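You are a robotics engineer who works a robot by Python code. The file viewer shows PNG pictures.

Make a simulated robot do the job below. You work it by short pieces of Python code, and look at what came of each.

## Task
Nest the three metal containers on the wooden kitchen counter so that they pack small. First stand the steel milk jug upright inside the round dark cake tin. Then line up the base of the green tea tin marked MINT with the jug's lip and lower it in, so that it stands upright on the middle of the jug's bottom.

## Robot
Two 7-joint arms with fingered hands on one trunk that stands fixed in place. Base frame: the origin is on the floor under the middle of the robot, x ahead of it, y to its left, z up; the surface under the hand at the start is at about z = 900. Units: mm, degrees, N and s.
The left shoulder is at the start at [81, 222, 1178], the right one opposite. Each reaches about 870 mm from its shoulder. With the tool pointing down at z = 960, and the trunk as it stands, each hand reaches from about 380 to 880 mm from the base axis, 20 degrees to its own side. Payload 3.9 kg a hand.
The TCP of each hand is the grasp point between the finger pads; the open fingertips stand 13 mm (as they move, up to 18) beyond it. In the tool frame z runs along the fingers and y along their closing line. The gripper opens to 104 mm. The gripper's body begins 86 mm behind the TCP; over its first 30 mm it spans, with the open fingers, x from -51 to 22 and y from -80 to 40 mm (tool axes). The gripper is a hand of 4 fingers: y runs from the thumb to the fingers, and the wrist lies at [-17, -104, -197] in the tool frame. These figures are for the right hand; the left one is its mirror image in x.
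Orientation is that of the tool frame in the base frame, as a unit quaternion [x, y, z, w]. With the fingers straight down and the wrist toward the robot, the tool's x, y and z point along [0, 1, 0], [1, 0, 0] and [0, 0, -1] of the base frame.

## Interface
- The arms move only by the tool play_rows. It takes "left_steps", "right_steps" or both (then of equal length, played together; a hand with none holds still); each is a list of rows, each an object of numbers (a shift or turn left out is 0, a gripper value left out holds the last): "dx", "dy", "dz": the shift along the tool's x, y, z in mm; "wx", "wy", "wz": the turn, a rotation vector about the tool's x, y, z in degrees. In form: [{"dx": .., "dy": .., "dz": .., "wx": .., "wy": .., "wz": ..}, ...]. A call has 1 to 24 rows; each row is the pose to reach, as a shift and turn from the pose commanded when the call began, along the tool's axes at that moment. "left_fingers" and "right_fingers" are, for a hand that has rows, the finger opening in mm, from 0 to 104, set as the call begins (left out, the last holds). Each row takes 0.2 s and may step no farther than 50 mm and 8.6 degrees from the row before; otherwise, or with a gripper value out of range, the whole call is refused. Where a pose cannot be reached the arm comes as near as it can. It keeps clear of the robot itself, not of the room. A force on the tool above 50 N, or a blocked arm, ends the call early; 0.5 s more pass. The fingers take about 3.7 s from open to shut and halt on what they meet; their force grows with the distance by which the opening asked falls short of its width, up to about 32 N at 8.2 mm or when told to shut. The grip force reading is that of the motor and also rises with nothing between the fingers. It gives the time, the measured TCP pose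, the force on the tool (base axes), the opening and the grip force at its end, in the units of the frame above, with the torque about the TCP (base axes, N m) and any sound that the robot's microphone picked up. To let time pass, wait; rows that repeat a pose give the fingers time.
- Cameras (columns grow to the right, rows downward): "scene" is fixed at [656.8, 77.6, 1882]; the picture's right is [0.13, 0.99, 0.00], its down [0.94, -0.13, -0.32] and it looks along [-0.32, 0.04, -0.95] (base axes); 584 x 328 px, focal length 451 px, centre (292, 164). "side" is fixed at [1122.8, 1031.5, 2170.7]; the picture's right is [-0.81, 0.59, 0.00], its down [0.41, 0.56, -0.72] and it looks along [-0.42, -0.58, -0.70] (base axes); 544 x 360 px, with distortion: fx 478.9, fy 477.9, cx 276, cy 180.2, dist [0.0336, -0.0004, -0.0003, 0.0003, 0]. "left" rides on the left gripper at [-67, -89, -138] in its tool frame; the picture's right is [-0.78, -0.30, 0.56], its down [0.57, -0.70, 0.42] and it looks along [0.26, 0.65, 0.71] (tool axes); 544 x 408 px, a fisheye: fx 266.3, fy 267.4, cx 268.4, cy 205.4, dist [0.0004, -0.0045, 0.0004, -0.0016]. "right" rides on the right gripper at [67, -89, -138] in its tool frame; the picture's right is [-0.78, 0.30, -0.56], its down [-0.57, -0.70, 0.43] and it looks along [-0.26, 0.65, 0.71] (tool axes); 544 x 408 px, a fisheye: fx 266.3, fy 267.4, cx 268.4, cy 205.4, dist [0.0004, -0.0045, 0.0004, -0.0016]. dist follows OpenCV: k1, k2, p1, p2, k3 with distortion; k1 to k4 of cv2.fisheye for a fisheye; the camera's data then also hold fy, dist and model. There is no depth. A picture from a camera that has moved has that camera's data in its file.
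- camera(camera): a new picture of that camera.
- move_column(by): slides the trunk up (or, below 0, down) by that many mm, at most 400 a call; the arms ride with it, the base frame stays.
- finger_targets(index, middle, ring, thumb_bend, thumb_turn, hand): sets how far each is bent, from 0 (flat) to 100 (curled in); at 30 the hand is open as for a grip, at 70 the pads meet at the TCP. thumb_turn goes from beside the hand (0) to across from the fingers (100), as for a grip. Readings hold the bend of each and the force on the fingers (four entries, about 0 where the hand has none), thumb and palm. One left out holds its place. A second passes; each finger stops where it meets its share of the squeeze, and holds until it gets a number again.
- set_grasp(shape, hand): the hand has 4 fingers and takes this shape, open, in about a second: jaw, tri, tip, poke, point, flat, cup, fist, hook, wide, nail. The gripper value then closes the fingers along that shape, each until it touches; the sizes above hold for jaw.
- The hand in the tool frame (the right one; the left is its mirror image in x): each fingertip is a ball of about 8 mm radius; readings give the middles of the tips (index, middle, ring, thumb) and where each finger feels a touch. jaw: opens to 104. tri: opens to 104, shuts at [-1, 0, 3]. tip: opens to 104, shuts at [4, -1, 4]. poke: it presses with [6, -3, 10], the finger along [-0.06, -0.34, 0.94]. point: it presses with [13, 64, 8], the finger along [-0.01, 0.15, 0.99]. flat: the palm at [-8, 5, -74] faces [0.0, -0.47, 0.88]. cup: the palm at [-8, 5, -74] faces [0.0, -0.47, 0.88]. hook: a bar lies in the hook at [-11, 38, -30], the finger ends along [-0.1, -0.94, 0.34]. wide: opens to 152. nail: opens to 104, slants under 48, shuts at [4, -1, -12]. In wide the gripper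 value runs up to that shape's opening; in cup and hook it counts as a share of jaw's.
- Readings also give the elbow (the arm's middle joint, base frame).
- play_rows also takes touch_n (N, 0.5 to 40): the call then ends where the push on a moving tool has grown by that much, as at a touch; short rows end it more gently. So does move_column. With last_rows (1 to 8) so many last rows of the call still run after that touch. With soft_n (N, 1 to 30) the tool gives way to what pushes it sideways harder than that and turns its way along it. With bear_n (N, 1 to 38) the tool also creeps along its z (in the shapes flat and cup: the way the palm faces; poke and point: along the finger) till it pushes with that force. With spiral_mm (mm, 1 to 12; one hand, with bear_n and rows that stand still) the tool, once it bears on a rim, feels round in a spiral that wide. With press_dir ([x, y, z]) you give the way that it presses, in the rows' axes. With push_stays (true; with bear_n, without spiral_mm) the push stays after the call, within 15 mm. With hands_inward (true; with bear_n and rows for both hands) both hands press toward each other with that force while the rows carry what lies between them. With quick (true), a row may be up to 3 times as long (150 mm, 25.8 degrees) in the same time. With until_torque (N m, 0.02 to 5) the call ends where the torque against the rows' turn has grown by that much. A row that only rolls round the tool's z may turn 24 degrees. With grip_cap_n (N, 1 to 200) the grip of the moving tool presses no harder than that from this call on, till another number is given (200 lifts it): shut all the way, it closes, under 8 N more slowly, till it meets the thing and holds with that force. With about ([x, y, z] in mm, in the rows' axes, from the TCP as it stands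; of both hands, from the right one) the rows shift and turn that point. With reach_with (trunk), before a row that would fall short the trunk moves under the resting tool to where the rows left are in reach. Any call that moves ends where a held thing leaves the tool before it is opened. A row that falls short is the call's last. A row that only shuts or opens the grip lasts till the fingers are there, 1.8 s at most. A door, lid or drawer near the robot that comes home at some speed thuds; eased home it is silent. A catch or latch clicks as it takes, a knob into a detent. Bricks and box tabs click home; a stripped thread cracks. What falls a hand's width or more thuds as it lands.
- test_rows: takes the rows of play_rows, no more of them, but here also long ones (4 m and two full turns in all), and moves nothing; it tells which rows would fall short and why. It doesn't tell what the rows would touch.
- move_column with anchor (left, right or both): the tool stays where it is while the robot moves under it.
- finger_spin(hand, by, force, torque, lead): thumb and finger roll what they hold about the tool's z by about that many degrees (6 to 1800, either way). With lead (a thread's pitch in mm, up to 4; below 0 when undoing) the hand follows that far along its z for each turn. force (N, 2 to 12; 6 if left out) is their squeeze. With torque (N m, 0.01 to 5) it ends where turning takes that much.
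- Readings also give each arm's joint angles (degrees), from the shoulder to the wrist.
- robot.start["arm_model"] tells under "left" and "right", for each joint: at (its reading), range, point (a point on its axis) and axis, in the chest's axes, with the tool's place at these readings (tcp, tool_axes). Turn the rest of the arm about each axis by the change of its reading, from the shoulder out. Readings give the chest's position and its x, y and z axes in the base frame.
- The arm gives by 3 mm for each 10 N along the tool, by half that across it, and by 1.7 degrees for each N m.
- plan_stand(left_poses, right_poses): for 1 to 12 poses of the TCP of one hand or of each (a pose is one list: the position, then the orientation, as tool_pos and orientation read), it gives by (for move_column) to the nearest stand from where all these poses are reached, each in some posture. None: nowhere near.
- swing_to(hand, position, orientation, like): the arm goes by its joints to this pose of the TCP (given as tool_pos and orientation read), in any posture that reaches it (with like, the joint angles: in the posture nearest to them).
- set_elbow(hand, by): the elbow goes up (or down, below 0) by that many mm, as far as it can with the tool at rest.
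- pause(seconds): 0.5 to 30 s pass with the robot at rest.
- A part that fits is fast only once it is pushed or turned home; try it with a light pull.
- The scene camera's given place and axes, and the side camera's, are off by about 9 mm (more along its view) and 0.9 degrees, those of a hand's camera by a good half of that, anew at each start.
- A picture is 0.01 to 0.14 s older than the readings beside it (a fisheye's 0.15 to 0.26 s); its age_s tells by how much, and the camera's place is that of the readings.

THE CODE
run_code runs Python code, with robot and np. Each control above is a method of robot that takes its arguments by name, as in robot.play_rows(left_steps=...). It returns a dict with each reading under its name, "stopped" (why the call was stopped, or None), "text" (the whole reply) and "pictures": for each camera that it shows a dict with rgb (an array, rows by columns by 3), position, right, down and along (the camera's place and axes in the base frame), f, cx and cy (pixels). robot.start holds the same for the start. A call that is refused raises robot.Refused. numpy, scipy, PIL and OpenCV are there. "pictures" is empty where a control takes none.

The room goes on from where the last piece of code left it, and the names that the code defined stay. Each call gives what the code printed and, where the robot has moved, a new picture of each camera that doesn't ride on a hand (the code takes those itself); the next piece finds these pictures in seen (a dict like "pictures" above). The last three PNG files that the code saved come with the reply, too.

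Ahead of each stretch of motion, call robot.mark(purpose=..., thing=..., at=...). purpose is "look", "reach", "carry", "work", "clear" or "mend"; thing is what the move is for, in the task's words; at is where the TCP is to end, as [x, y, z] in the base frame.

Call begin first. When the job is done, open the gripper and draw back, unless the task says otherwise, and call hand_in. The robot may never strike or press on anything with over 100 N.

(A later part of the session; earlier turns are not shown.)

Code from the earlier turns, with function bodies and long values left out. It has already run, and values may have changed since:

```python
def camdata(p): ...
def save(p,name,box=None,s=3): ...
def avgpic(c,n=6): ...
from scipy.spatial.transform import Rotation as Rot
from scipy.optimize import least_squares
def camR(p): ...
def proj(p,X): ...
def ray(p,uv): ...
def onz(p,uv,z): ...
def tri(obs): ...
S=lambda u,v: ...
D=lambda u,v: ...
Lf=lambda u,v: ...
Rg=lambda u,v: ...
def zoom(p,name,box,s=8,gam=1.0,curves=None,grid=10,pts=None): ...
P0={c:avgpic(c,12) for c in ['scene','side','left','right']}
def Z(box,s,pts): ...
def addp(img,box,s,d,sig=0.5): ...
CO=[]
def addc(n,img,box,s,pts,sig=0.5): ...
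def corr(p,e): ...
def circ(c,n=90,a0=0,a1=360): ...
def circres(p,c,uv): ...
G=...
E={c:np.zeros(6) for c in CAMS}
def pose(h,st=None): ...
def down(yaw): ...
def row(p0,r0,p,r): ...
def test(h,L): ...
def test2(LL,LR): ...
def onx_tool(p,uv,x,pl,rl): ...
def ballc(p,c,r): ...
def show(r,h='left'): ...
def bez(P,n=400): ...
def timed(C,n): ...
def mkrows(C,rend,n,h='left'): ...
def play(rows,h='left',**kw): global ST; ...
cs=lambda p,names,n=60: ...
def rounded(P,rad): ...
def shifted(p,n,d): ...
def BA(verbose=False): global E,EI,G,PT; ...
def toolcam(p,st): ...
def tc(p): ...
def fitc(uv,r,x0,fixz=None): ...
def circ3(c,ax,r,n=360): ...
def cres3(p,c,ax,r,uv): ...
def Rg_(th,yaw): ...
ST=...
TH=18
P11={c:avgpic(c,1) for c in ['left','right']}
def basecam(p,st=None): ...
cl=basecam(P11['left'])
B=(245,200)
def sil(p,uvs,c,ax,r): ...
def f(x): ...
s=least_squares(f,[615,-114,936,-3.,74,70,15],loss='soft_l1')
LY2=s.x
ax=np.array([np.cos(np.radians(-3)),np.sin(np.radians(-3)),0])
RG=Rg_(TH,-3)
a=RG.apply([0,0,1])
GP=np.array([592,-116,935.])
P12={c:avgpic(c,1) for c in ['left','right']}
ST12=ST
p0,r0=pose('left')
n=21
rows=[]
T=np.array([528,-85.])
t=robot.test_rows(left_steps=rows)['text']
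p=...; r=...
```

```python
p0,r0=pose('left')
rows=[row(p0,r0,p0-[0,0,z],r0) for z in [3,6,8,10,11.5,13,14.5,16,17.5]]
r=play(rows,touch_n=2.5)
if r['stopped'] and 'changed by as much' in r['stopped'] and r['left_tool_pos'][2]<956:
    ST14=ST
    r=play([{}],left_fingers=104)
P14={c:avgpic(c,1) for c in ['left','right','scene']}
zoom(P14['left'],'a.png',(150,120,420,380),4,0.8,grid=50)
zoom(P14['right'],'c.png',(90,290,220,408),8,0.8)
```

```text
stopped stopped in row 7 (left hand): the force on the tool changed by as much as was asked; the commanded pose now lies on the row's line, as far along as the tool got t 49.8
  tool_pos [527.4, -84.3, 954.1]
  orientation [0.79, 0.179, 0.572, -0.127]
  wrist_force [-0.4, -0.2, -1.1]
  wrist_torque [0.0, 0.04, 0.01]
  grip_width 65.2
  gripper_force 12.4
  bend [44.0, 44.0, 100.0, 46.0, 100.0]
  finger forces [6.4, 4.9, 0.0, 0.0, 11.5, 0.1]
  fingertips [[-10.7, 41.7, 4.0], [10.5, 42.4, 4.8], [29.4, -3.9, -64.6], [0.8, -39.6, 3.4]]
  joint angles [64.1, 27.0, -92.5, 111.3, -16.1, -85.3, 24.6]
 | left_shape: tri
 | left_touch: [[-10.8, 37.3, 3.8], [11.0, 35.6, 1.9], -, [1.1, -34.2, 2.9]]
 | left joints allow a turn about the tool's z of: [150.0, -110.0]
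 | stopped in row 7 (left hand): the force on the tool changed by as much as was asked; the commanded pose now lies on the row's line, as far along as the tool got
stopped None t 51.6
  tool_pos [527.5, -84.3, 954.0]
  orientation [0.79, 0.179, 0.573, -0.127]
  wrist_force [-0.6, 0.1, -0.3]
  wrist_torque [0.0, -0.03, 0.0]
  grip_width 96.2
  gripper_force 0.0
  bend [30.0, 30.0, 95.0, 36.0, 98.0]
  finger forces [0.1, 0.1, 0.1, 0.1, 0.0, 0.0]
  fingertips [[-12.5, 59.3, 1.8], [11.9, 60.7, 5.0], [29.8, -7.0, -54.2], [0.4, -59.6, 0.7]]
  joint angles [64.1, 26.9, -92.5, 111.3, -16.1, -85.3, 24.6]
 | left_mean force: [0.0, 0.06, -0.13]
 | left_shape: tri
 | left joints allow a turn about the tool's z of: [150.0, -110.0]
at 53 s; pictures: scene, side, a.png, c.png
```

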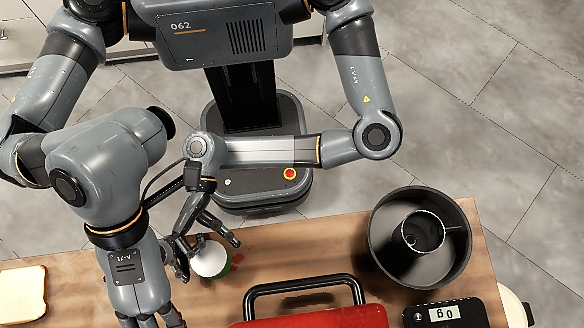

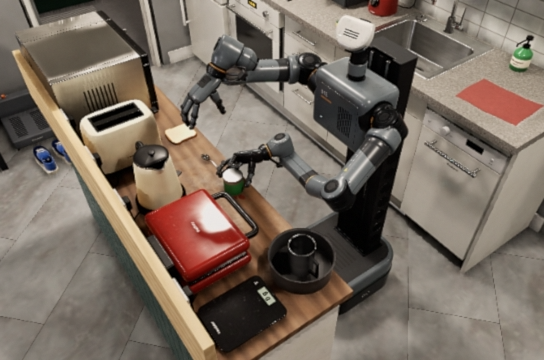

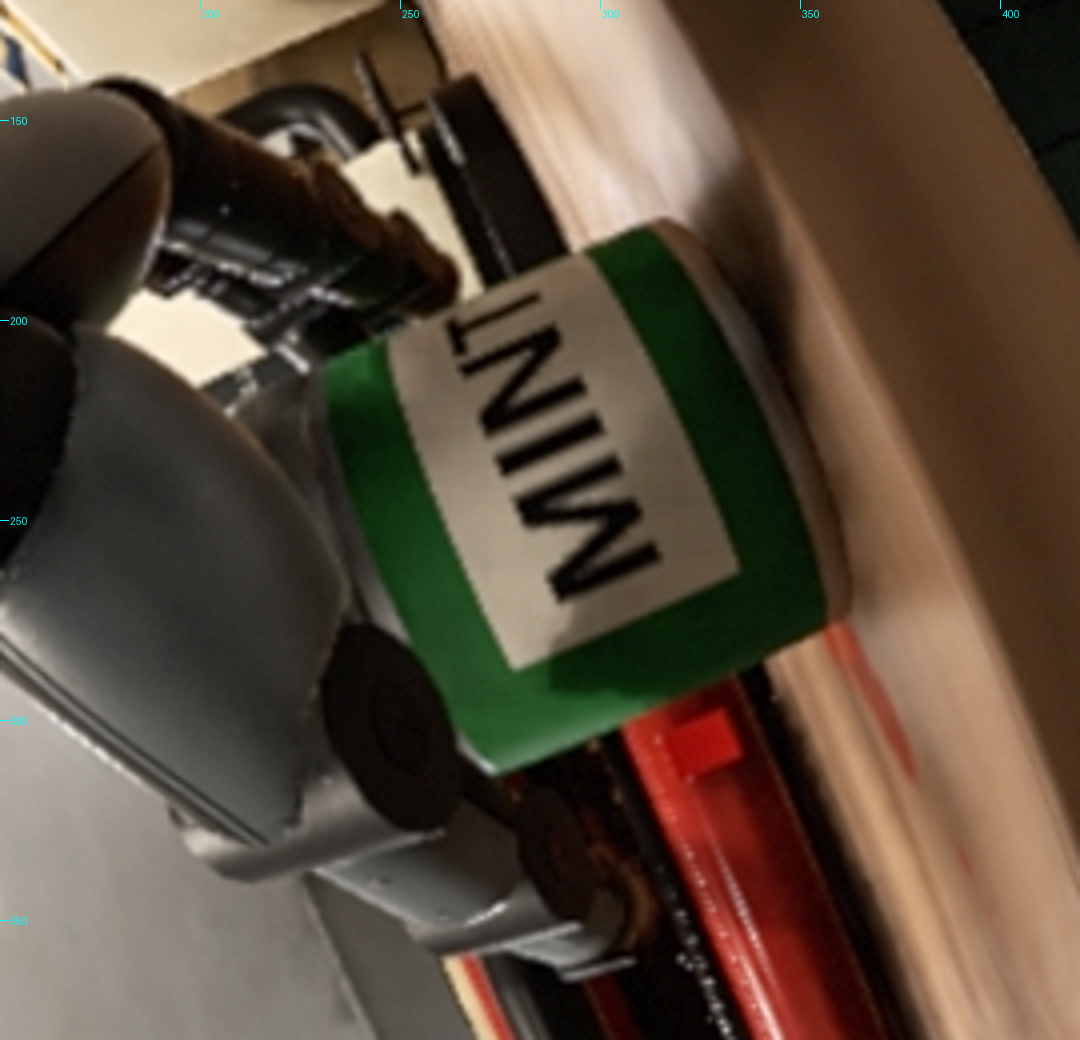

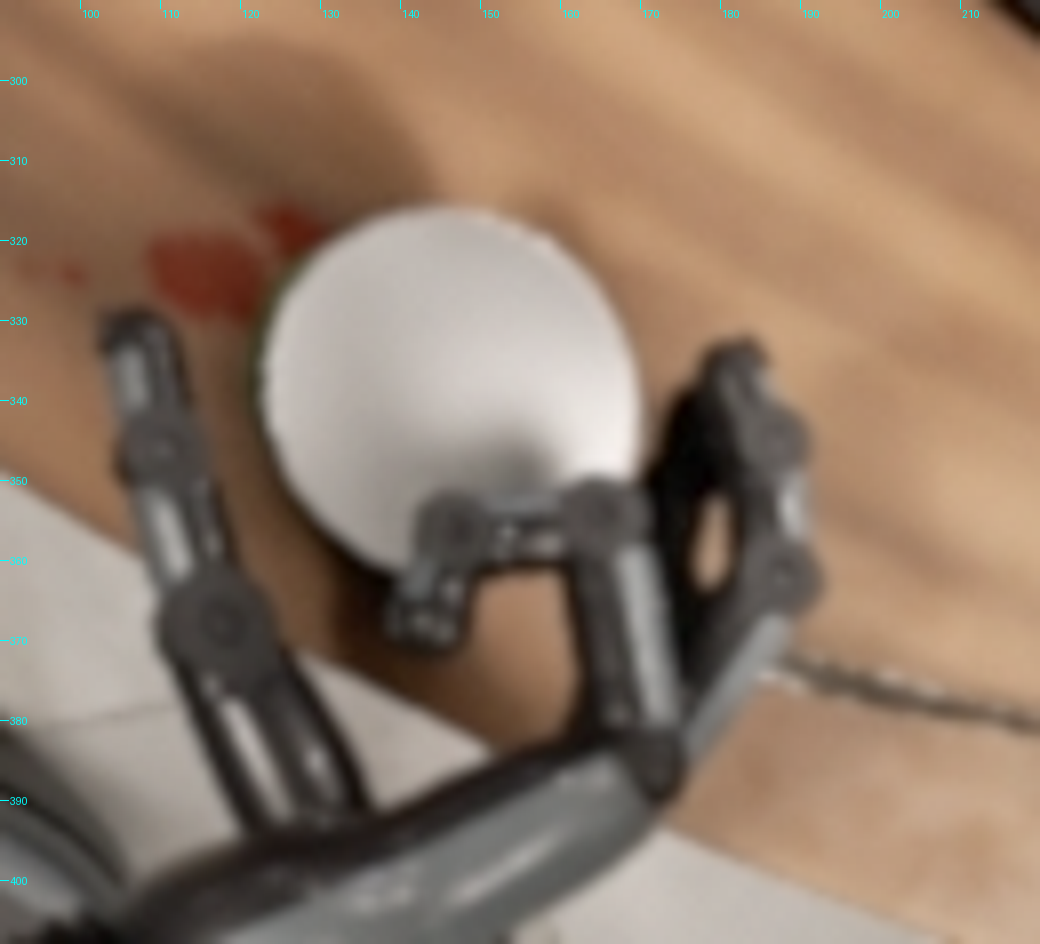

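```python
cr=corr(P0['right'],E['right'])
def fitxy(p,uv,z,r,x0):
    s=least_squares(lambda x:circres(p,[x[0],x[1],z,x[2]],uv),[*x0,r]); return s.x,np.sqrt(np.mean(s.fun**2))
print('old',fitxy(cr,[o for o in CO if o[:2]==('ttop','right0')][0][2],974.5,36.3,[509,-91]))
print('new',fitxy(cr,Z((90,290),8,[(445,206),(540,236),(605,305),(640,410),(262,380),(285,280),(350,225),(290,490),(360,558)]),974.5,36.3,[525,-87]))
pl,rl=pose('left')
print('ring',onx_tool(cr,Z((90,290),8,[(603,520),(457,528),(425,620)]),38,pl,rl))
print('thumb',onx_tool(cr,Z((90,290),8,[(140,340),(160,452),(218,625)]),6,pl,rl))
print('middle',onx_tool(cr,Z((90,290),8,[(735,368),(775,440),(787,575)]),17,pl,rl))
print(pl+rl.apply([-.9,2,-3]))
```

```text
old (array([509.  , -91.14,  37.13]), np.float64(0.17075172744438025))
new (array([526.7 , -81.05,  37.39]), np.float64(0.2371656763190498))
ring [[ 38.    21.34 -33.39]
 [ 38.    -5.85 -36.6 ]
 [ 38.   -12.63 -54.26]]
thumb [[  6.   -63.65   2.73]
 [  6.   -59.15 -19.45]
 [  6.   -48.24 -52.34]]
middle [[ 17.    55.63   5.4 ]
 [ 17.    62.51  -9.85]
 [ 17.    61.72 -38.36]]
[525.53 -87.45 954.09]
at 53 s; pictures: none, as the robot has not moved
```

```python
p0,r0=pose('left'); n=20; rows=[]; T=np.array([526.2,-82,976.]); Rs=Rg_(TH-90,25)
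for i in range(1,n+1):
    t=i/n; u=(1-np.cos(np.pi*t))/2
    q=p0+(T-p0)*u+[0,0,32*np.sin(np.pi*t)**2]
    dr=Rot.from_rotvec((Rs.inv()*r0).as_rotvec()*(1-u))
    rows.append(row(p0,r0,q,Rg_((TH-90)*(1-u),25+65*u)*dr))
t=robot.test_rows(left_steps=rows)['text']; print(t)
if t.startswith('every'):
    robot.mark(purpose='reach',thing='green tea tin marked MINT',at=[526,-82,961])
    r=play(rows); print(r['left_elbow'])
    P15=avgpic('left',2); ST15=ST
    q=tc(P15); zoom(q,'a.png',(200,170,380,350),6,0.7,[proj(q,circ([.23,.93,0,36.5],60)),proj(q,circ([.23,.93,71,36.1],60))],grid=10)
```

```text
every row is in reach
left fingertips at the last pose, as now bent (base frame): [[585.0, -93.0, 974.0], [586.0, -70.0, 973.0], [519.0, -51.0, 1031.0], [466.0, -81.0, 976.0]]
stopped None t 59.9
  tool_pos [526.6, -81.8, 977.1]
  orientation [0.708, 0.706, 0.002, 0.0]
  wrist_force [-0.8, -1.3, -0.5]
  wrist_torque [-0.03, 0.01, 0.0]
  grip_width 96.2
  gripper_force 0.1
  bend [30.0, 30.0, 95.0, 36.0, 98.0]
  finger forces [0.0, 0.0, 0.0, 0.0, 0.0, 0.0]
  fingertips [[-12.5, 59.3, 1.8], [11.9, 60.7, 5.0], [29.8, -7.0, -54.2], [0.4, -59.6, 0.7]]
  joint angles [51.5, 13.5, -53.3, 107.4, 16.9, -106.2, 70.6]
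 | left_shape: tri
 | left joints allow a turn about the tool's z of: [240.0, -90.0]
[322.6, 229.0, 1013.4]
at 61 s; pictures: scene, side, a.png
```

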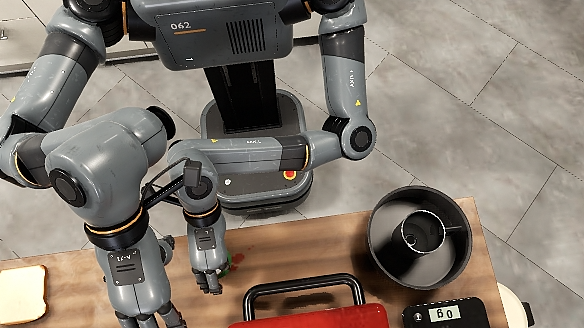

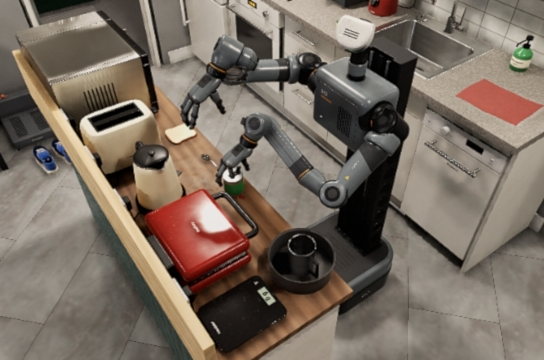

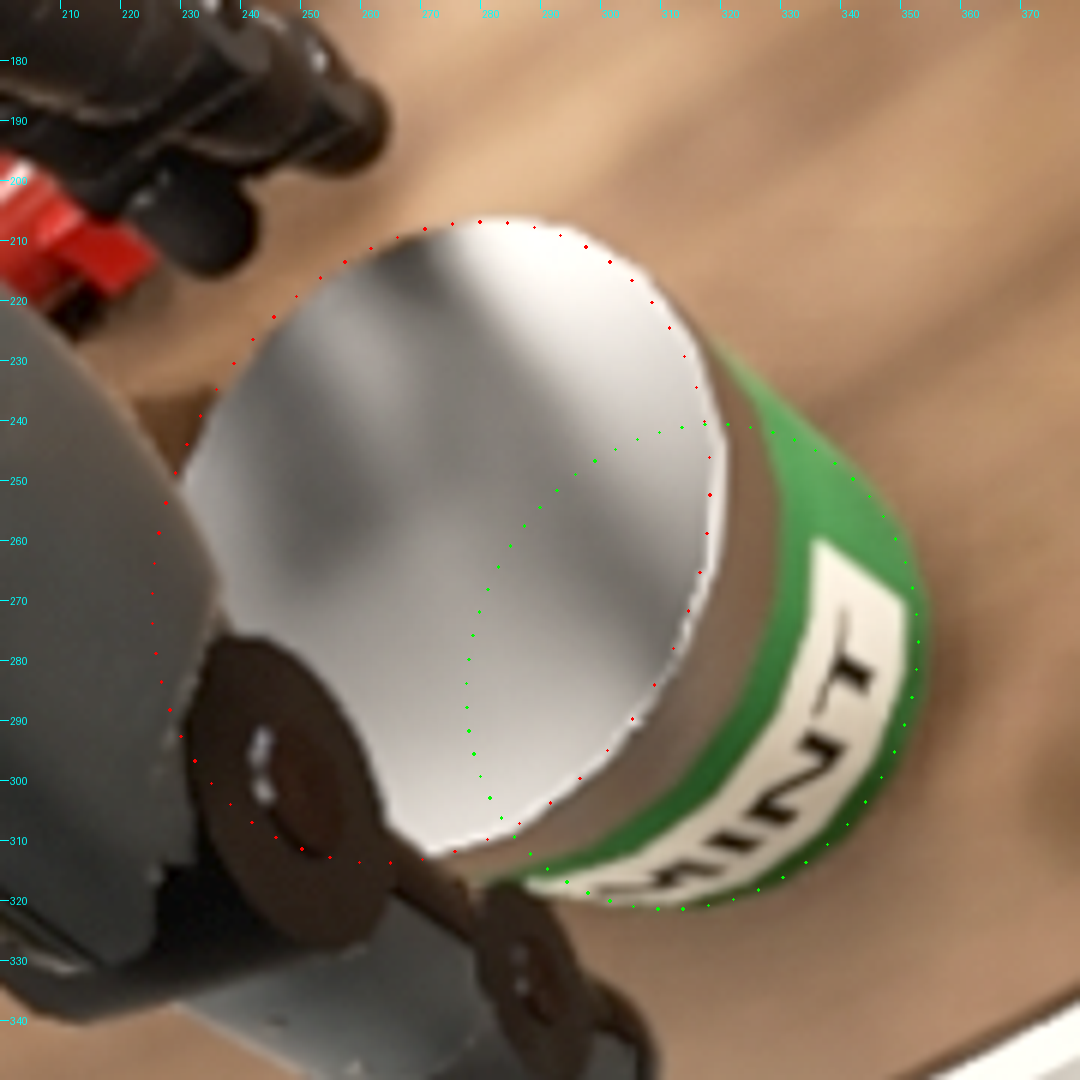

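```python
c,e=fitc(Z((200,170),6,[(500,215),(570,225),(650,277),(700,350),(728,460),(715,570),(680,655),(620,745),(530,825),(430,857),(183,485),(225,395),(275,325),(350,268),(430,230)]),36.5,[0,0,0.]); print(c,e)
D_=np.array([c[0]-0.3,c[1]-1.8,c[2]+14.5])
rows=[dict(dx=float(D_[0]*u),dy=float(D_[1]*u),dz=float(D_[2]*u)) for u in (.25,.7,1)]
r=play(rows)
if r['stopped'] is None:
    r=play([{}],left_fingers=0,grip_cap_n=10)
P16=avgpic('left',2); ST16=ST
q=tc(P16); zoom(q,'a.png',(190,160,370,340),6,0.7,[proj(q,circ([.3,1.8,-14.5,36.5],60)),proj(q,circ([.3,1.8,56.5,36.1],60))],grid=10)
```

```text
[-1.32  0.95  0.89] 0.4030394193156626
stopped None t 64.1
  tool_pos [525.0, -82.0, 961.5]
  orientation [0.708, 0.706, 0.002, -0.001]
  wrist_force [0.1, 0.8, 0.4]
  wrist_torque [0.01, -0.01, 0.0]
  grip_width 96.2
  gripper_force 0.0
  bend [30.0, 30.0, 95.0, 36.0, 98.0]
  finger forces [0.0, 0.0, 0.0, 0.0, 0.0, 0.0]
  fingertips [[-12.5, 59.3, 1.8], [11.9, 60.7, 5.0], [29.8, -7.0, -54.2], [0.4, -59.6, 0.7]]
  joint angles [50.7, 14.4, -55.3, 107.4, 16.6, -104.6, 72.0]
 | left_shape: tri
 | left joints allow a turn about the tool's z of: [240.0, -20.0]
stopped None t 66.8
  tool_pos [525.0, -82.2, 961.6]
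  orientation [0.708, 0.706, 0.002, -0.001]
  wrist_force [0.1, -0.8, -0.3]
  wrist_torque [0.0, 0.04, -0.02]
  grip_width 70.3
  gripper_force 10.4
  bend [40.0, 44.0, 99.0, 45.0, 100.0]
  finger forces [0.7, 6.1, 0.1, 0.0, 6.5, 0.0]
  fingertips [[-11.3, 45.0, 5.3], [11.1, 42.3, 4.5], [30.1, -7.1, -59.9], [-1.0, -39.7, 3.4]]
  joint angles [50.7, 14.4, -55.2, 107.4, 16.6, -104.6, 72.0]
 | left_mean force: [-0.07, -0.04, -0.08]
 | left_shape: tri
 | left_touch: [[-10.7, 37.9, 5.3], [8.8, 37.4, 4.2], -, [-1.3, -32.1, 3.5]]
 | left joints allow a turn about the tool's z of: [240.0, -20.0]
at 67 s; pictures: scene, side, a.png
```

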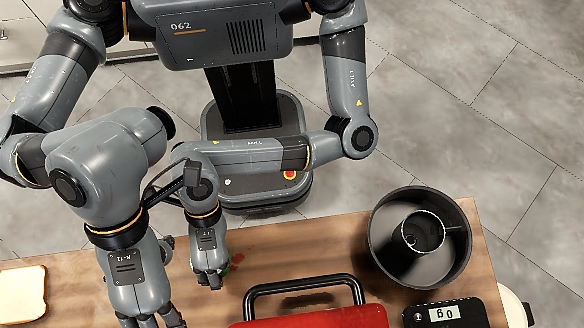

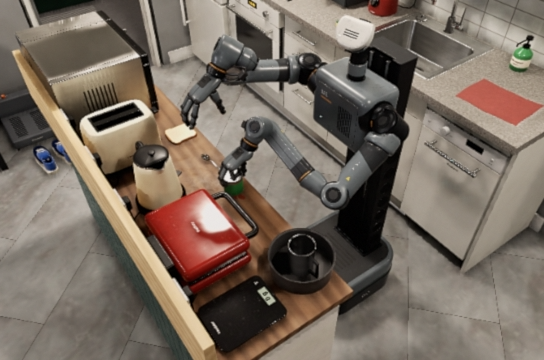

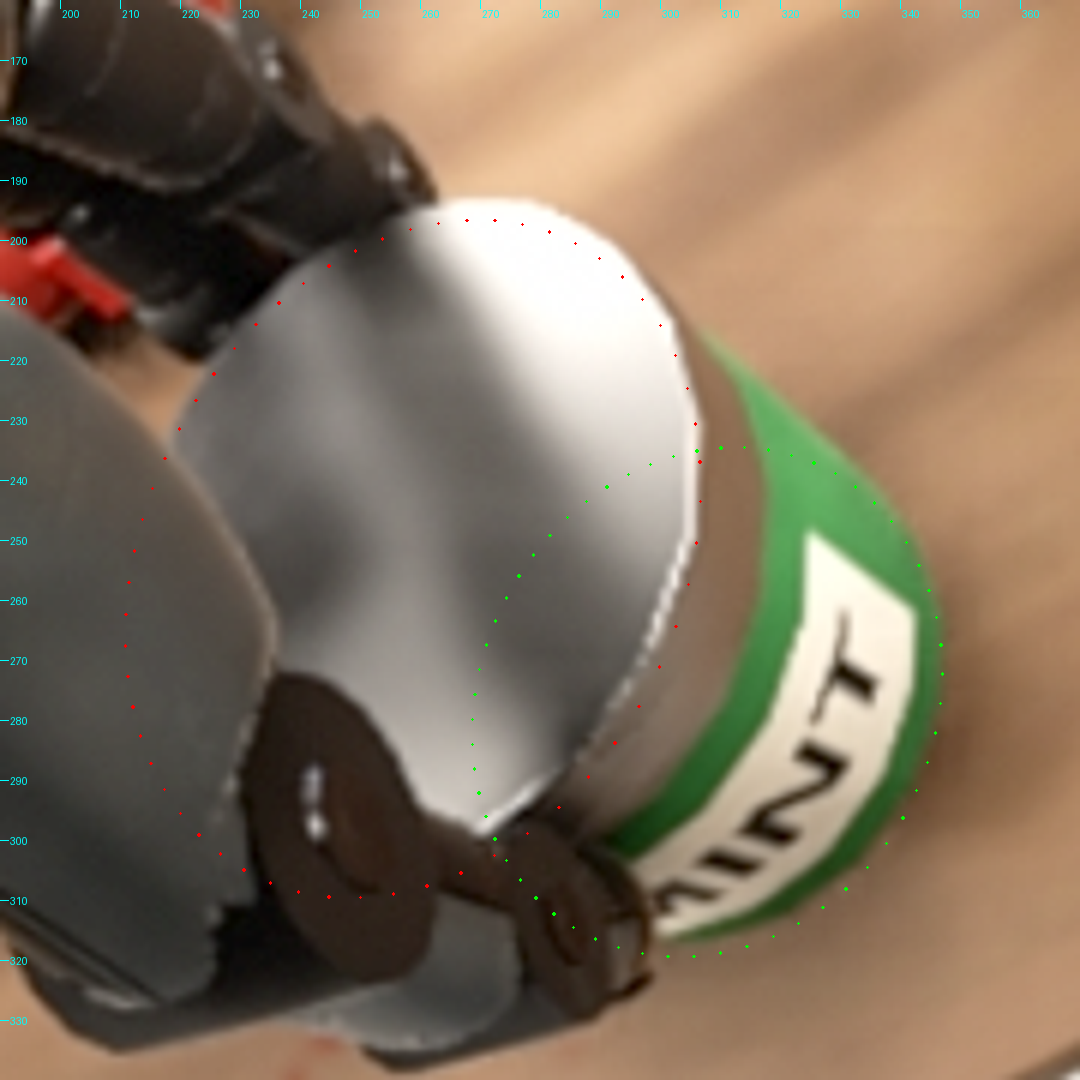

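```python
ST=robot.pause(seconds=0.5); show(ST)
P16=avgpic('left',2); ST16=ST
q=tc(P16); zoom(q,'a.png',(190,160,370,340),6,0.7,[proj(q,circ([.3,1.8,-14.5,36.5],60)),proj(q,circ([.3,1.8,56.5,36.1],60))],grid=10)
```

```text
stopped None t 67.3
  tool_pos [524.9, -82.2, 961.5]
  orientation [0.708, 0.706, 0.002, -0.001]
  wrist_force [0.0, 0.7, -0.1]
  wrist_torque [0.0, 0.01, 0.02]
  grip_width 68.0
  gripper_force 10.7
  bend [40.0, 44.0, 100.0, 47.0, 100.0]
  finger forces [0.8, 7.0, 0.1, 0.1, 7.7, 0.0]
  fingertips [[-11.3, 45.0, 5.3], [11.1, 42.3, 4.5], [30.4, -6.4, -63.1], [0.1, -37.8, 2.7]]
  joint angles [50.7, 14.4, -55.3, 107.4, 16.6, -104.5, 72.0]
 | left_mean force: [0.06, 0.21, 0.26]
 | left_shape: tri
 | left_touch: [[-10.1, 37.7, 5.2], [8.5, 37.4, 4.1], -, [-1.6, -32.1, 2.2]]
at 67 s; pictures: scene, side, a.png
```

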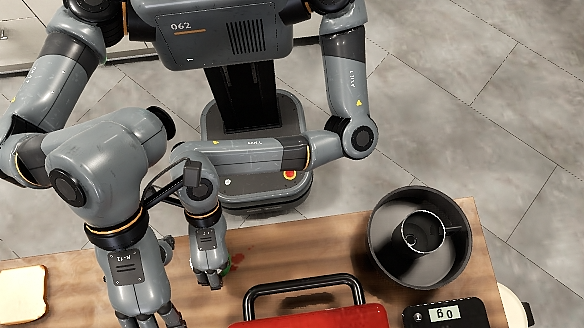

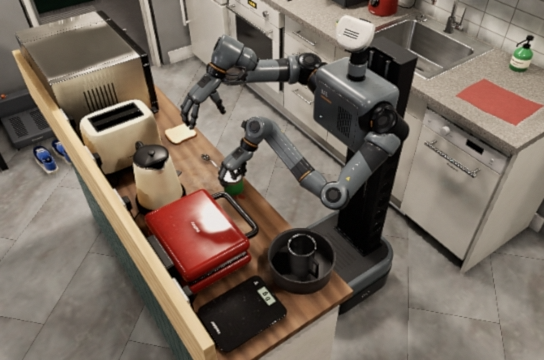

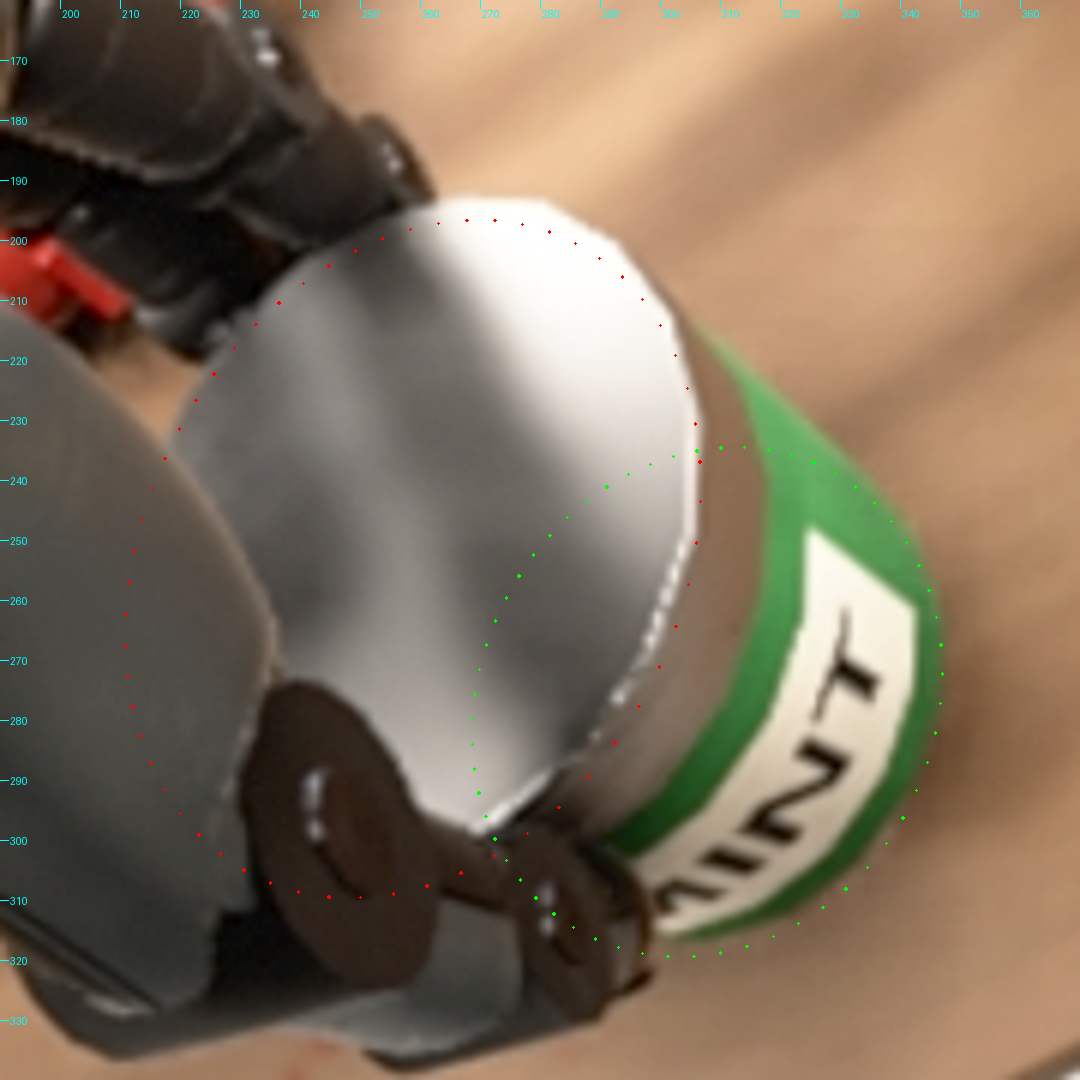

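```python
r=play([{},{},{}],left_fingers=0,grip_cap_n=13)
P16=avgpic('left',2); ST16=ST
q=tc(P16); zoom(q,'a.png',(190,160,370,340),6,0.7,[proj(q,circ([.3,1.8,-14.5,36.5],60)),proj(q,circ([.3,1.8,56.5,36.1],60))],grid=10)
```

```text
stopped None t 68.0
  tool_pos [525.0, -82.3, 961.4]
  orientation [0.708, 0.706, 0.002, -0.001]
  wrist_force [0.9, -0.8, -0.3]
  wrist_torque [-0.02, 0.03, -0.03]
  grip_width 66.3
  gripper_force 13.4
  bend [42.0, 45.0, 100.0, 47.0, 100.0]
  finger forces [2.5, 8.9, 0.0, 0.2, 11.3, 0.0]
  fingertips [[-10.8, 44.8, 5.0], [11.4, 41.1, 3.4], [29.8, -4.0, -64.2], [0.1, -37.8, 2.7]]
  joint angles [50.7, 14.4, -55.3, 107.4, 16.6, -104.5, 72.0]
 | left_mean force: [0.12, 0.16, -0.17]
 | left_shape: tri
 | left_touch: [[-10.7, 37.4, 6.2], [8.7, 35.8, 3.8], -, [-0.7, -31.6, 3.0]]
 | left joints allow a turn about the tool's z of: [240.0, -20.0]
at 68 s; pictures: scene, side, a.png
```

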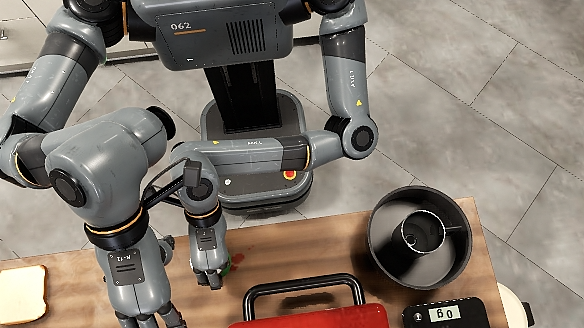

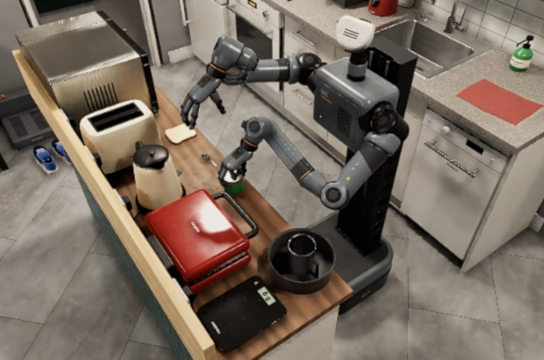

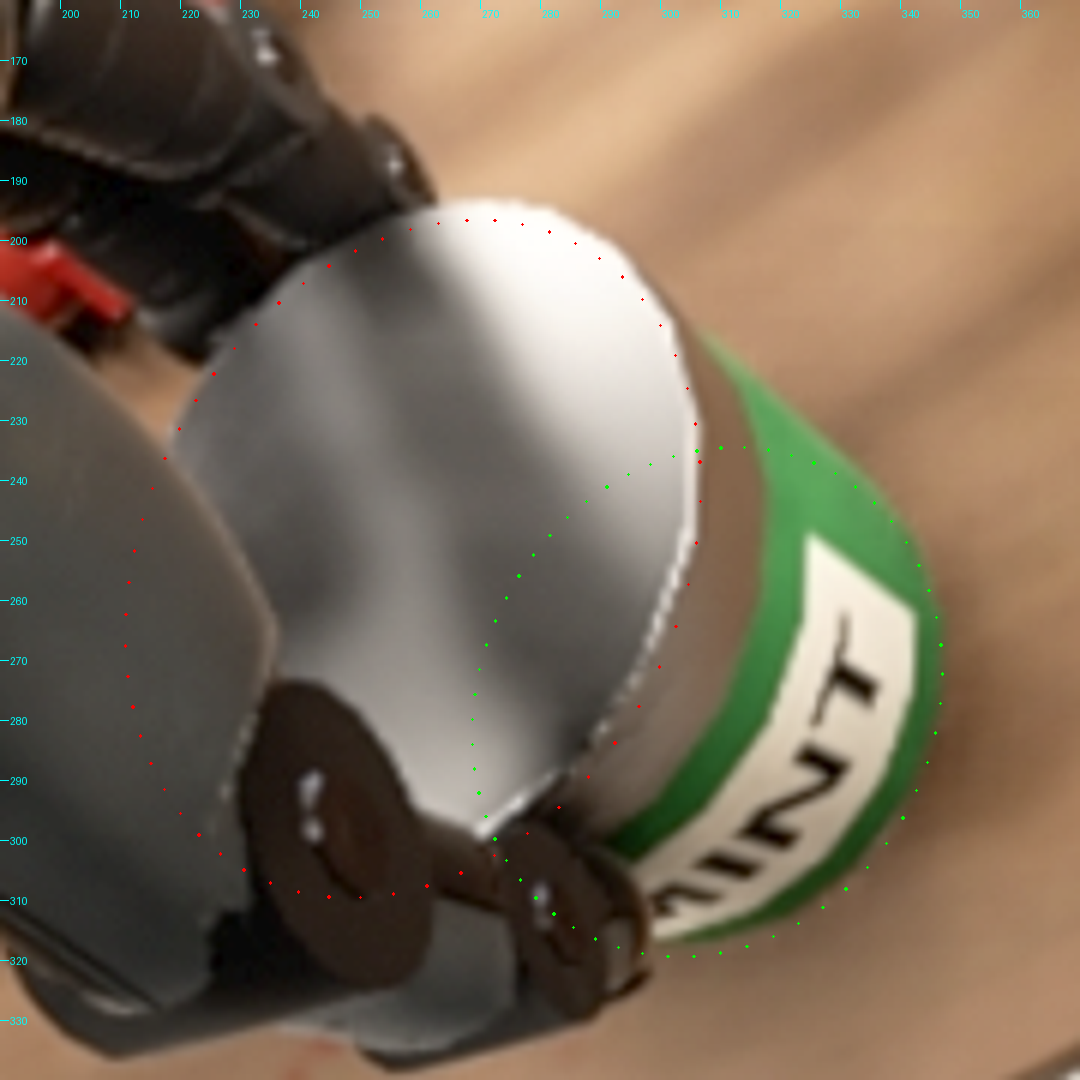

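```python
robot.mark(purpose='carry',thing='green tea tin marked MINT',at=[535,339,1028])
r=play([{'dz':-z} for z in (1.5,5,10,15)])
P17=avgpic('left',2); ST17=ST
q=tc(P17); zoom(q,'a.png',(190,160,370,340),6,0.7,[proj(q,circ([.3,1.8,-14.5,36.5],60)),proj(q,circ([.3,1.8,56.5,36.1],60))],grid=10)
```

```text
stopped None t 69.3
  tool_pos [525.5, -82.6, 975.4]
  orientation [0.708, 0.706, 0.002, -0.001]
  wrist_force [0.9, 0.7, -1.1]
  wrist_torque [0.01, -0.01, 0.03]
  grip_width 66.3
  gripper_force 12.8
  bend [42.0, 45.0, 100.0, 47.0, 100.0]
  finger forces [2.5, 8.8, 0.0, 0.0, 11.3, 0.0]
  fingertips [[-10.8, 44.8, 5.0], [11.4, 41.1, 3.4], [29.8, -4.0, -64.2], [0.1, -37.8, 2.7]]
  joint angles [51.9, 13.9, -53.9, 107.5, 17.5, -106.0, 71.3]
 | left_shape: tri
 | left_touch: [[-9.6, 37.7, 4.1], [8.7, 36.0, 3.5], -, [-1.6, -31.6, 3.4]]
 | left joints allow a turn about the tool's z of: [240.0, -90.0]
at 69 s; pictures: scene, side, a.png
```

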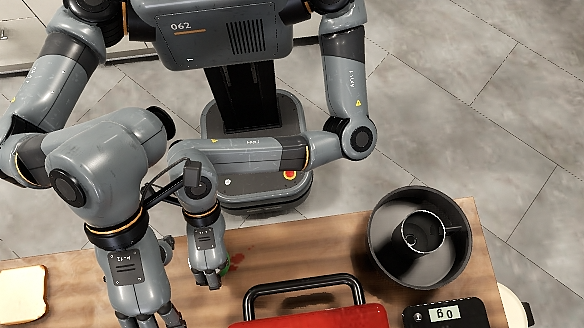

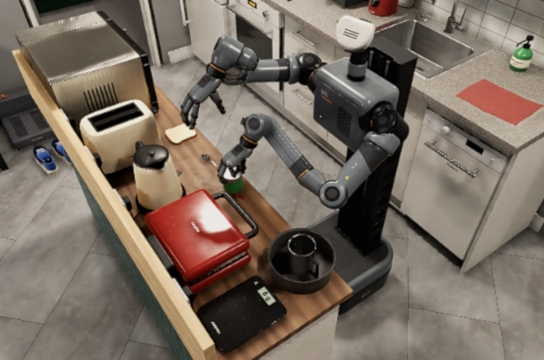

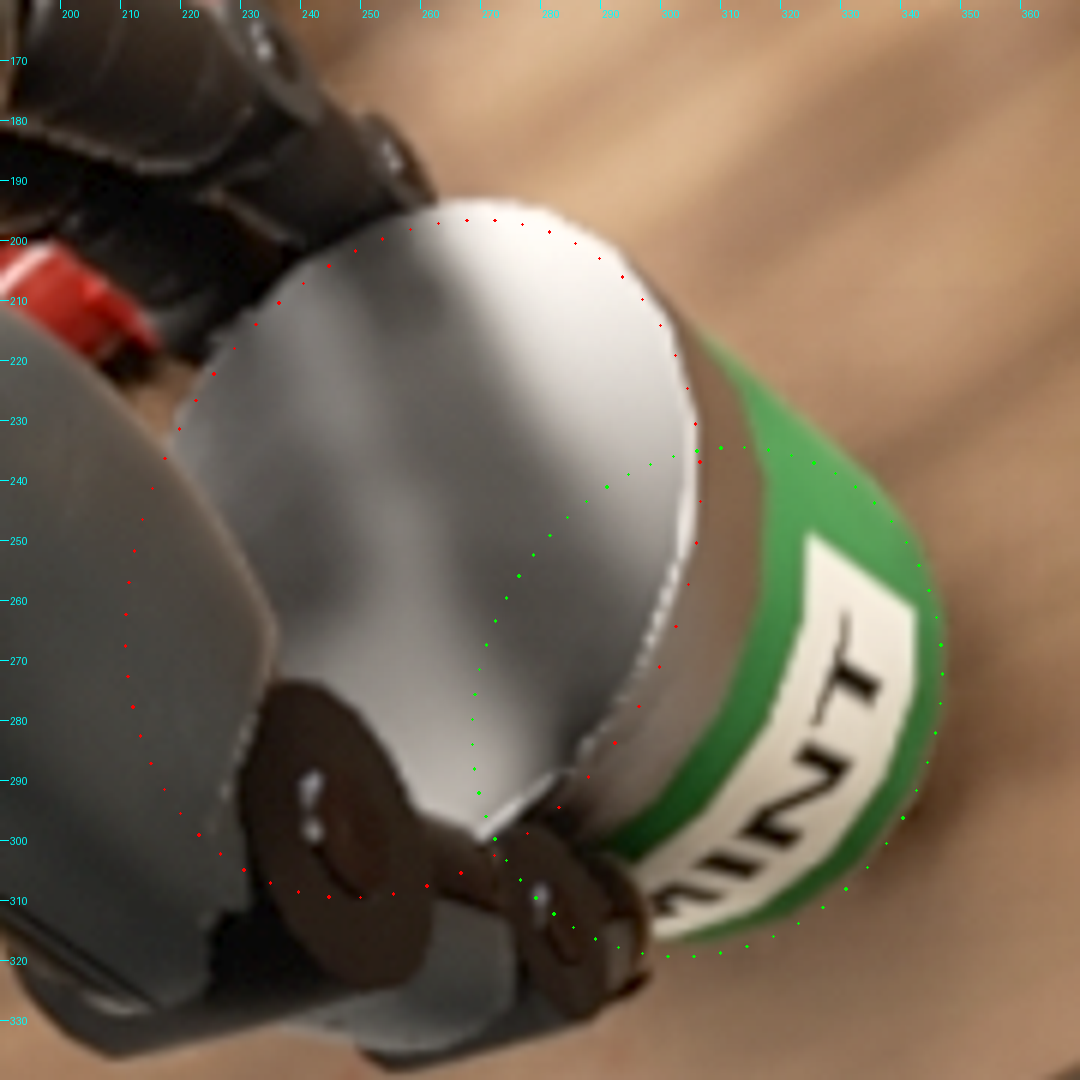

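```python
uv17=Z((190,160),6,[(480,198),(540,206),(610,243),(668,312),(693,390),(699,440),(693,535),(665,625),(625,705),(570,770),(480,840),(168,445),(205,365),(255,300),(320,247),(400,212)])
TT,e=fitc(uv17,36.5,[0,0,-14.]); print(TT,e)
p0,r0=pose('left'); T=np.array([539.2-TT[1],338.8-TT[0],1087.])
C=rounded([p0,p0+[0,15,50],[528,190,1100],[T[0],T[1],1100],T],[40,70,13])
rows=mkrows(C,down(0),24)
t=robot.test_rows(left_steps=rows)['text']; print(t)
if t.startswith('every'):
    r=play(rows); print(r['left_elbow'])
    P18={c:avgpic(c,4) for c in ['left','scene','side']}; ST18=ST
    pl,rl=pose('left'); kt=rl.inv().apply(np.array([G['kx'],G['ky'],G['kz']])-pl); print('jug rim in tool',kt)
    q=tc(P18['left']); zoom(q,'a.png',(210,180,390,350),6,0.6,[proj(q,circ([*TT,36.5],60)),proj(q,circ([*(TT+[0,0,71]),36.1],60)),proj(q,circ([*kt,40.9],60))],grid=10)
    tt=pl+rl.apply(TT); tb=pl+rl.apply(TT+[0,0,71])
    p=corr(P18['scene'],E['scene']); zoom(p,'b.png',(380,180,480,275),10,0.6,[proj(p,circ([*tt,36.5],60)),proj(p,circ([*tb,36.1],60))]+cs(p,['krim']),grid=10)
    p=corr(P18['side'],E['side']); zoom(p,'c.png',(270,205,335,275),14,0.6,[proj(p,circ([*tt,36.5],60)),proj(p,circ([*tb,36.1],60))]+cs(p,['krim']),grid=10)
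```

```text
[ -1.04   3.59 -15.45] 0.3382813908958028
every row is in reach
left fingertips at the last pose, as now bent (base frame): [[579.0, 329.0, 1082.0], [576.0, 351.0, 1083.0], [531.0, 370.0, 1151.0], [497.0, 340.0, 1084.0]]
stopped None t 74.2
  tool_pos [535.1, 341.4, 1086.3]
  orientation [0.707, 0.707, -0.001, 0.0]
  wrist_force [0.5, 0.0, -1.3]
  wrist_torque [-0.03, 0.0, 0.03]
  grip_width 66.7
  gripper_force 13.2
  bend [42.0, 45.0, 100.0, 47.0, 100.0]
  finger forces [2.4, 9.0, 0.0, 0.1, 11.1, 0.0]
  fingertips [[-10.8, 44.8, 5.0], [11.4, 41.1, 3.4], [29.8, -4.0, -64.2], [0.9, -39.6, 2.4]]
  joint angles [19.2, 70.7, 3.7, 125.0, 63.9, -89.5, 36.7]
 | left_shape: tri
 | left_touch: [[-10.5, 38.4, 5.3], [9.3, 35.3, 4.3], -, [-0.3, -32.8, 3.3]]
 | left joints allow a turn about the tool's z of: [200.0, -150.0]
[162.4, 490.5, 1099.0]
jug rim in tool [-1.95  3.66 72.03]
at 74 s; pictures: scene, side, a.png, b.png, c.png
```

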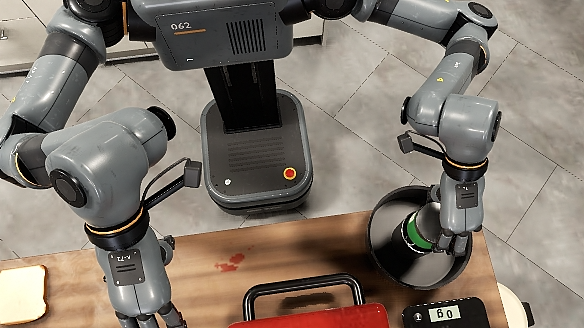

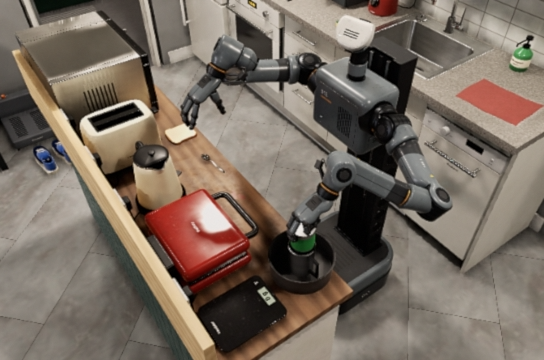

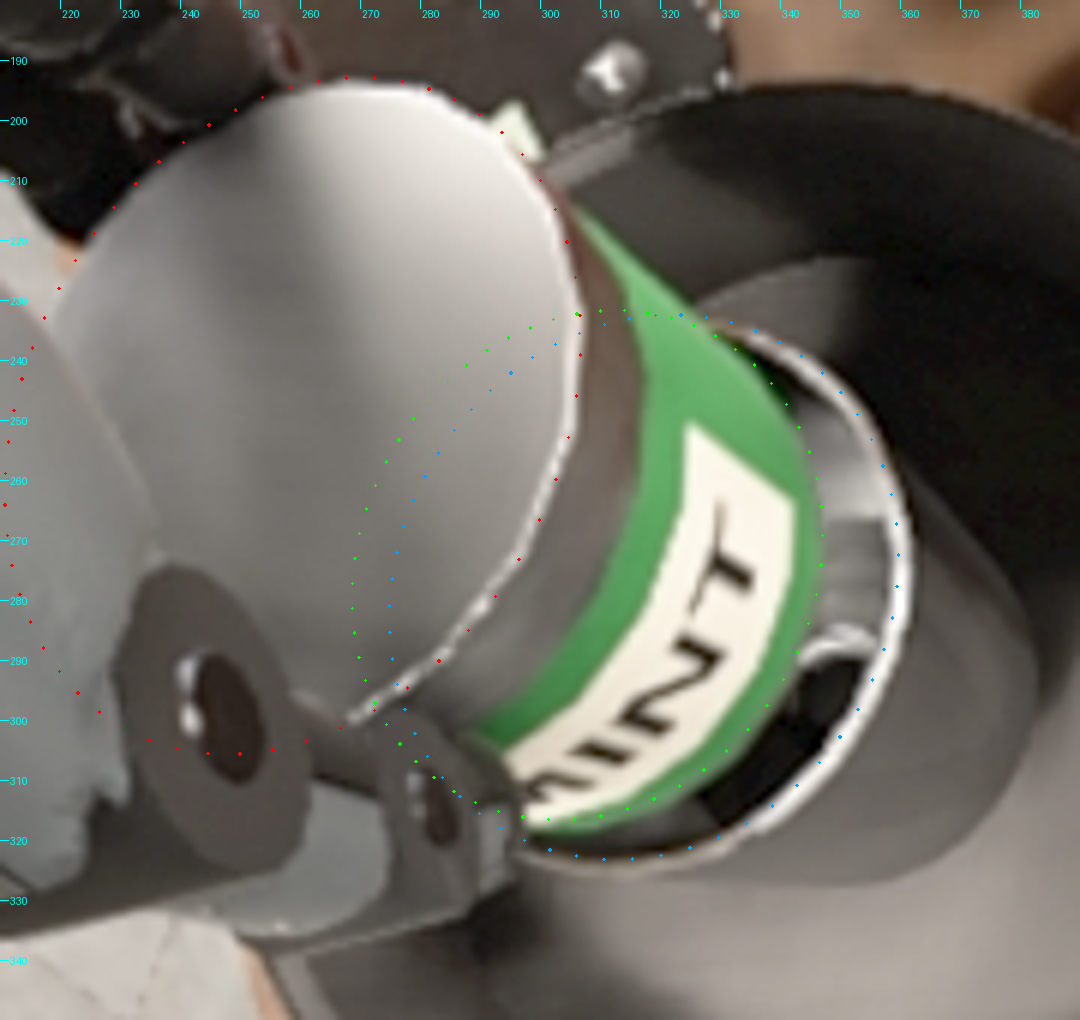

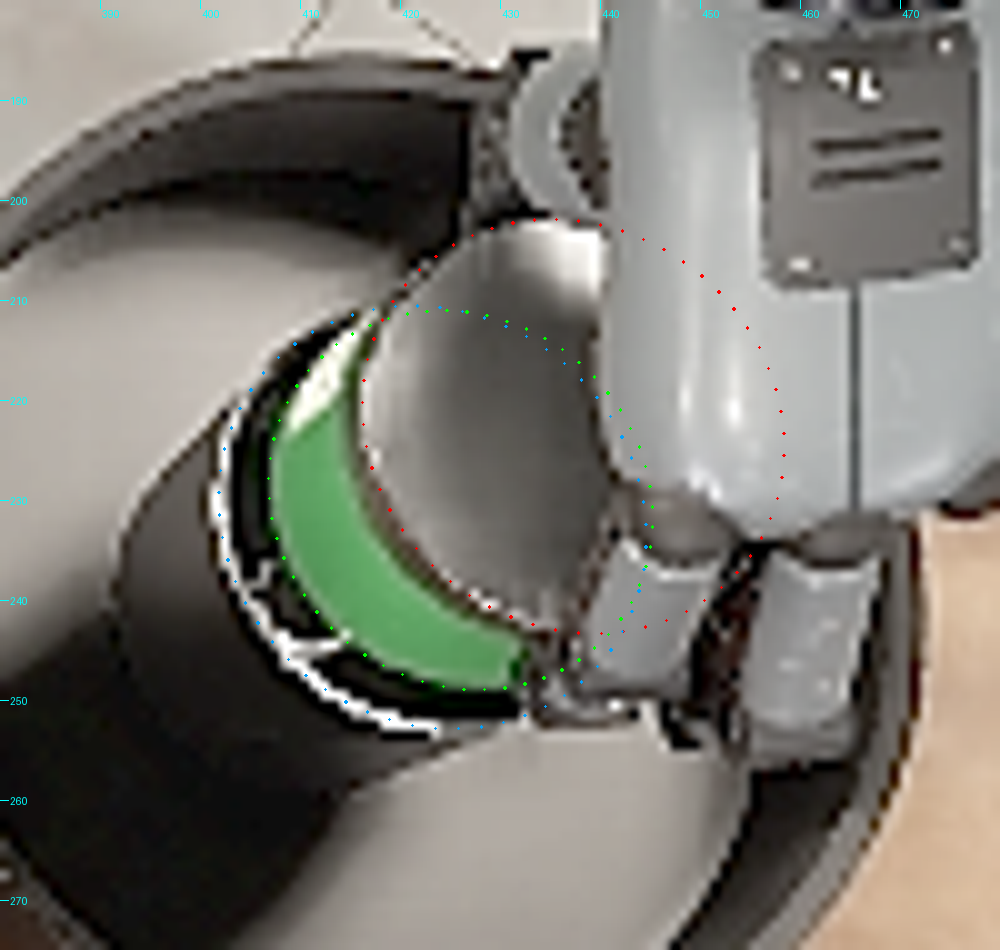

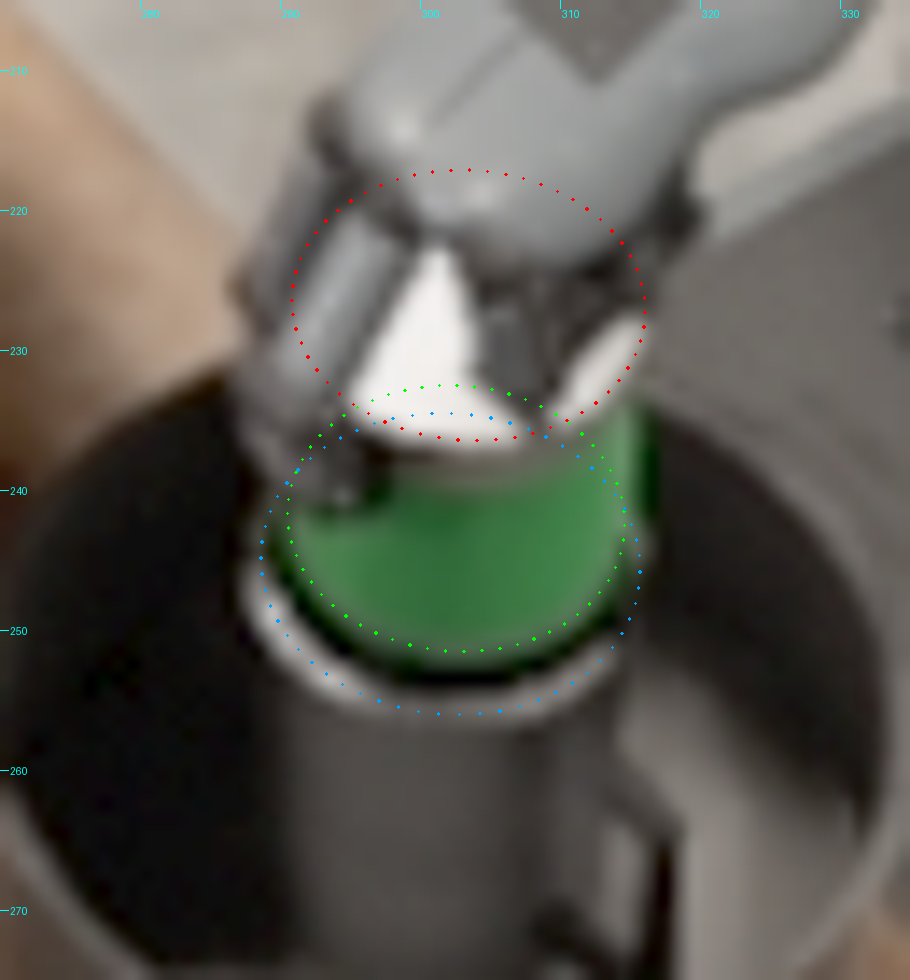

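```python
B=(210,180)
uj=Z(B,6,[(750,335),(800,360),(845,402),(880,465),(901,540),(899,610),(878,685),(835,755),(790,803),(755,826),(680,857),(610,868),(545,864)])
ub=Z(B,6,[(785,405),(812,470),(821,540),(810,620),(780,700),(730,765),(660,812),(580,833)])
ut=Z(B,6,[(360,83),(425,88),(490,128),(545,190),(575,265),(584,320),(574,420),(547,505),(505,590),(447,660),(358,724),(50,325),(90,240),(135,185),(200,133),(270,100)])
print('hand: jug',fitc(uj,40.9,[0,0,72.]),fitc(uj,40.9,[0,0,72.],72))
print('hand: base',fitc(ub,36.1,[0,0,57.]),fitc(ub,36.1,[0,0,57.],57))
print('hand: top',fitc(ut,36.5,[0,0,-14.]),fitc(ut,36.5,[0,0,-14.],-14.5))
cl=basecam(P18['left']); csn=corr(P18['scene'],E['scene']); csd=corr(P18['side'],E['side'])
def multi(L,r,x0):
    s=least_squares(lambda x:np.concatenate([circres(p,[*x,r],uv) for p,uv in L]),x0); return s.x,np.sqrt(np.mean(s.fun**2))
g=lambda n,i:[o for o in CO if o[:2]==(n,i)][0][2]
print('all: jug',multi([(cl,uj),(csn,g('krim','scene0')),(csd,g('krim','side0'))],40.9,[539,339,1014]))
print('all: base',multi([(cl,ub),(csn,Z((380,180),10,[(290,405),(271,480),(285,555),(330,625),(400,675),(470,689)])),(csd,Z((270,205),14,[(288,530),(325,600),(390,645),(460,656),(540,638),(600,590)]))],36.1,[539,339,1029]))
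print('all: top',multi([(cl,ut),(csn,Z((380,180),10,[(550,219),(470,235),(400,295),(360,400),(380,490),(440,572),(520,625)])),(csd,Z((270,205),14,[(360,420),(470,450),(580,420),(640,350)]))],36.5,[539,339,1100]))
```

```text
hand: jug (array([-1.85,  1.99, 70.45]), np.float64(0.3634614377568572)) (array([-1.64,  2.36, 72.  ]), np.float64(0.37984807406864607))
hand: base (array([-1.4 ,  0.43, 50.21]), np.float64(0.3275446586255013)) (array([-0.02,  2.35, 57.  ]), np.float64(0.4504821499362755))
hand: top (array([ -0.94,   3.36, -15.1 ]), np.float64(0.36169344128592235)) (array([ -0.83,   3.79, -14.51]), np.float64(0.38216024846083385))
all: jug (array([ 537.75,  339.75, 1013.42]), np.float64(0.39064364120063355))
all: base (array([ 537.67,  341.21, 1028.97]), np.float64(0.4376239856327386))
all: top (array([ 538.81,  340.58, 1100.96]), np.float64(0.3317272271471644))
at 74 s; pictures: none, as the robot has not moved
```

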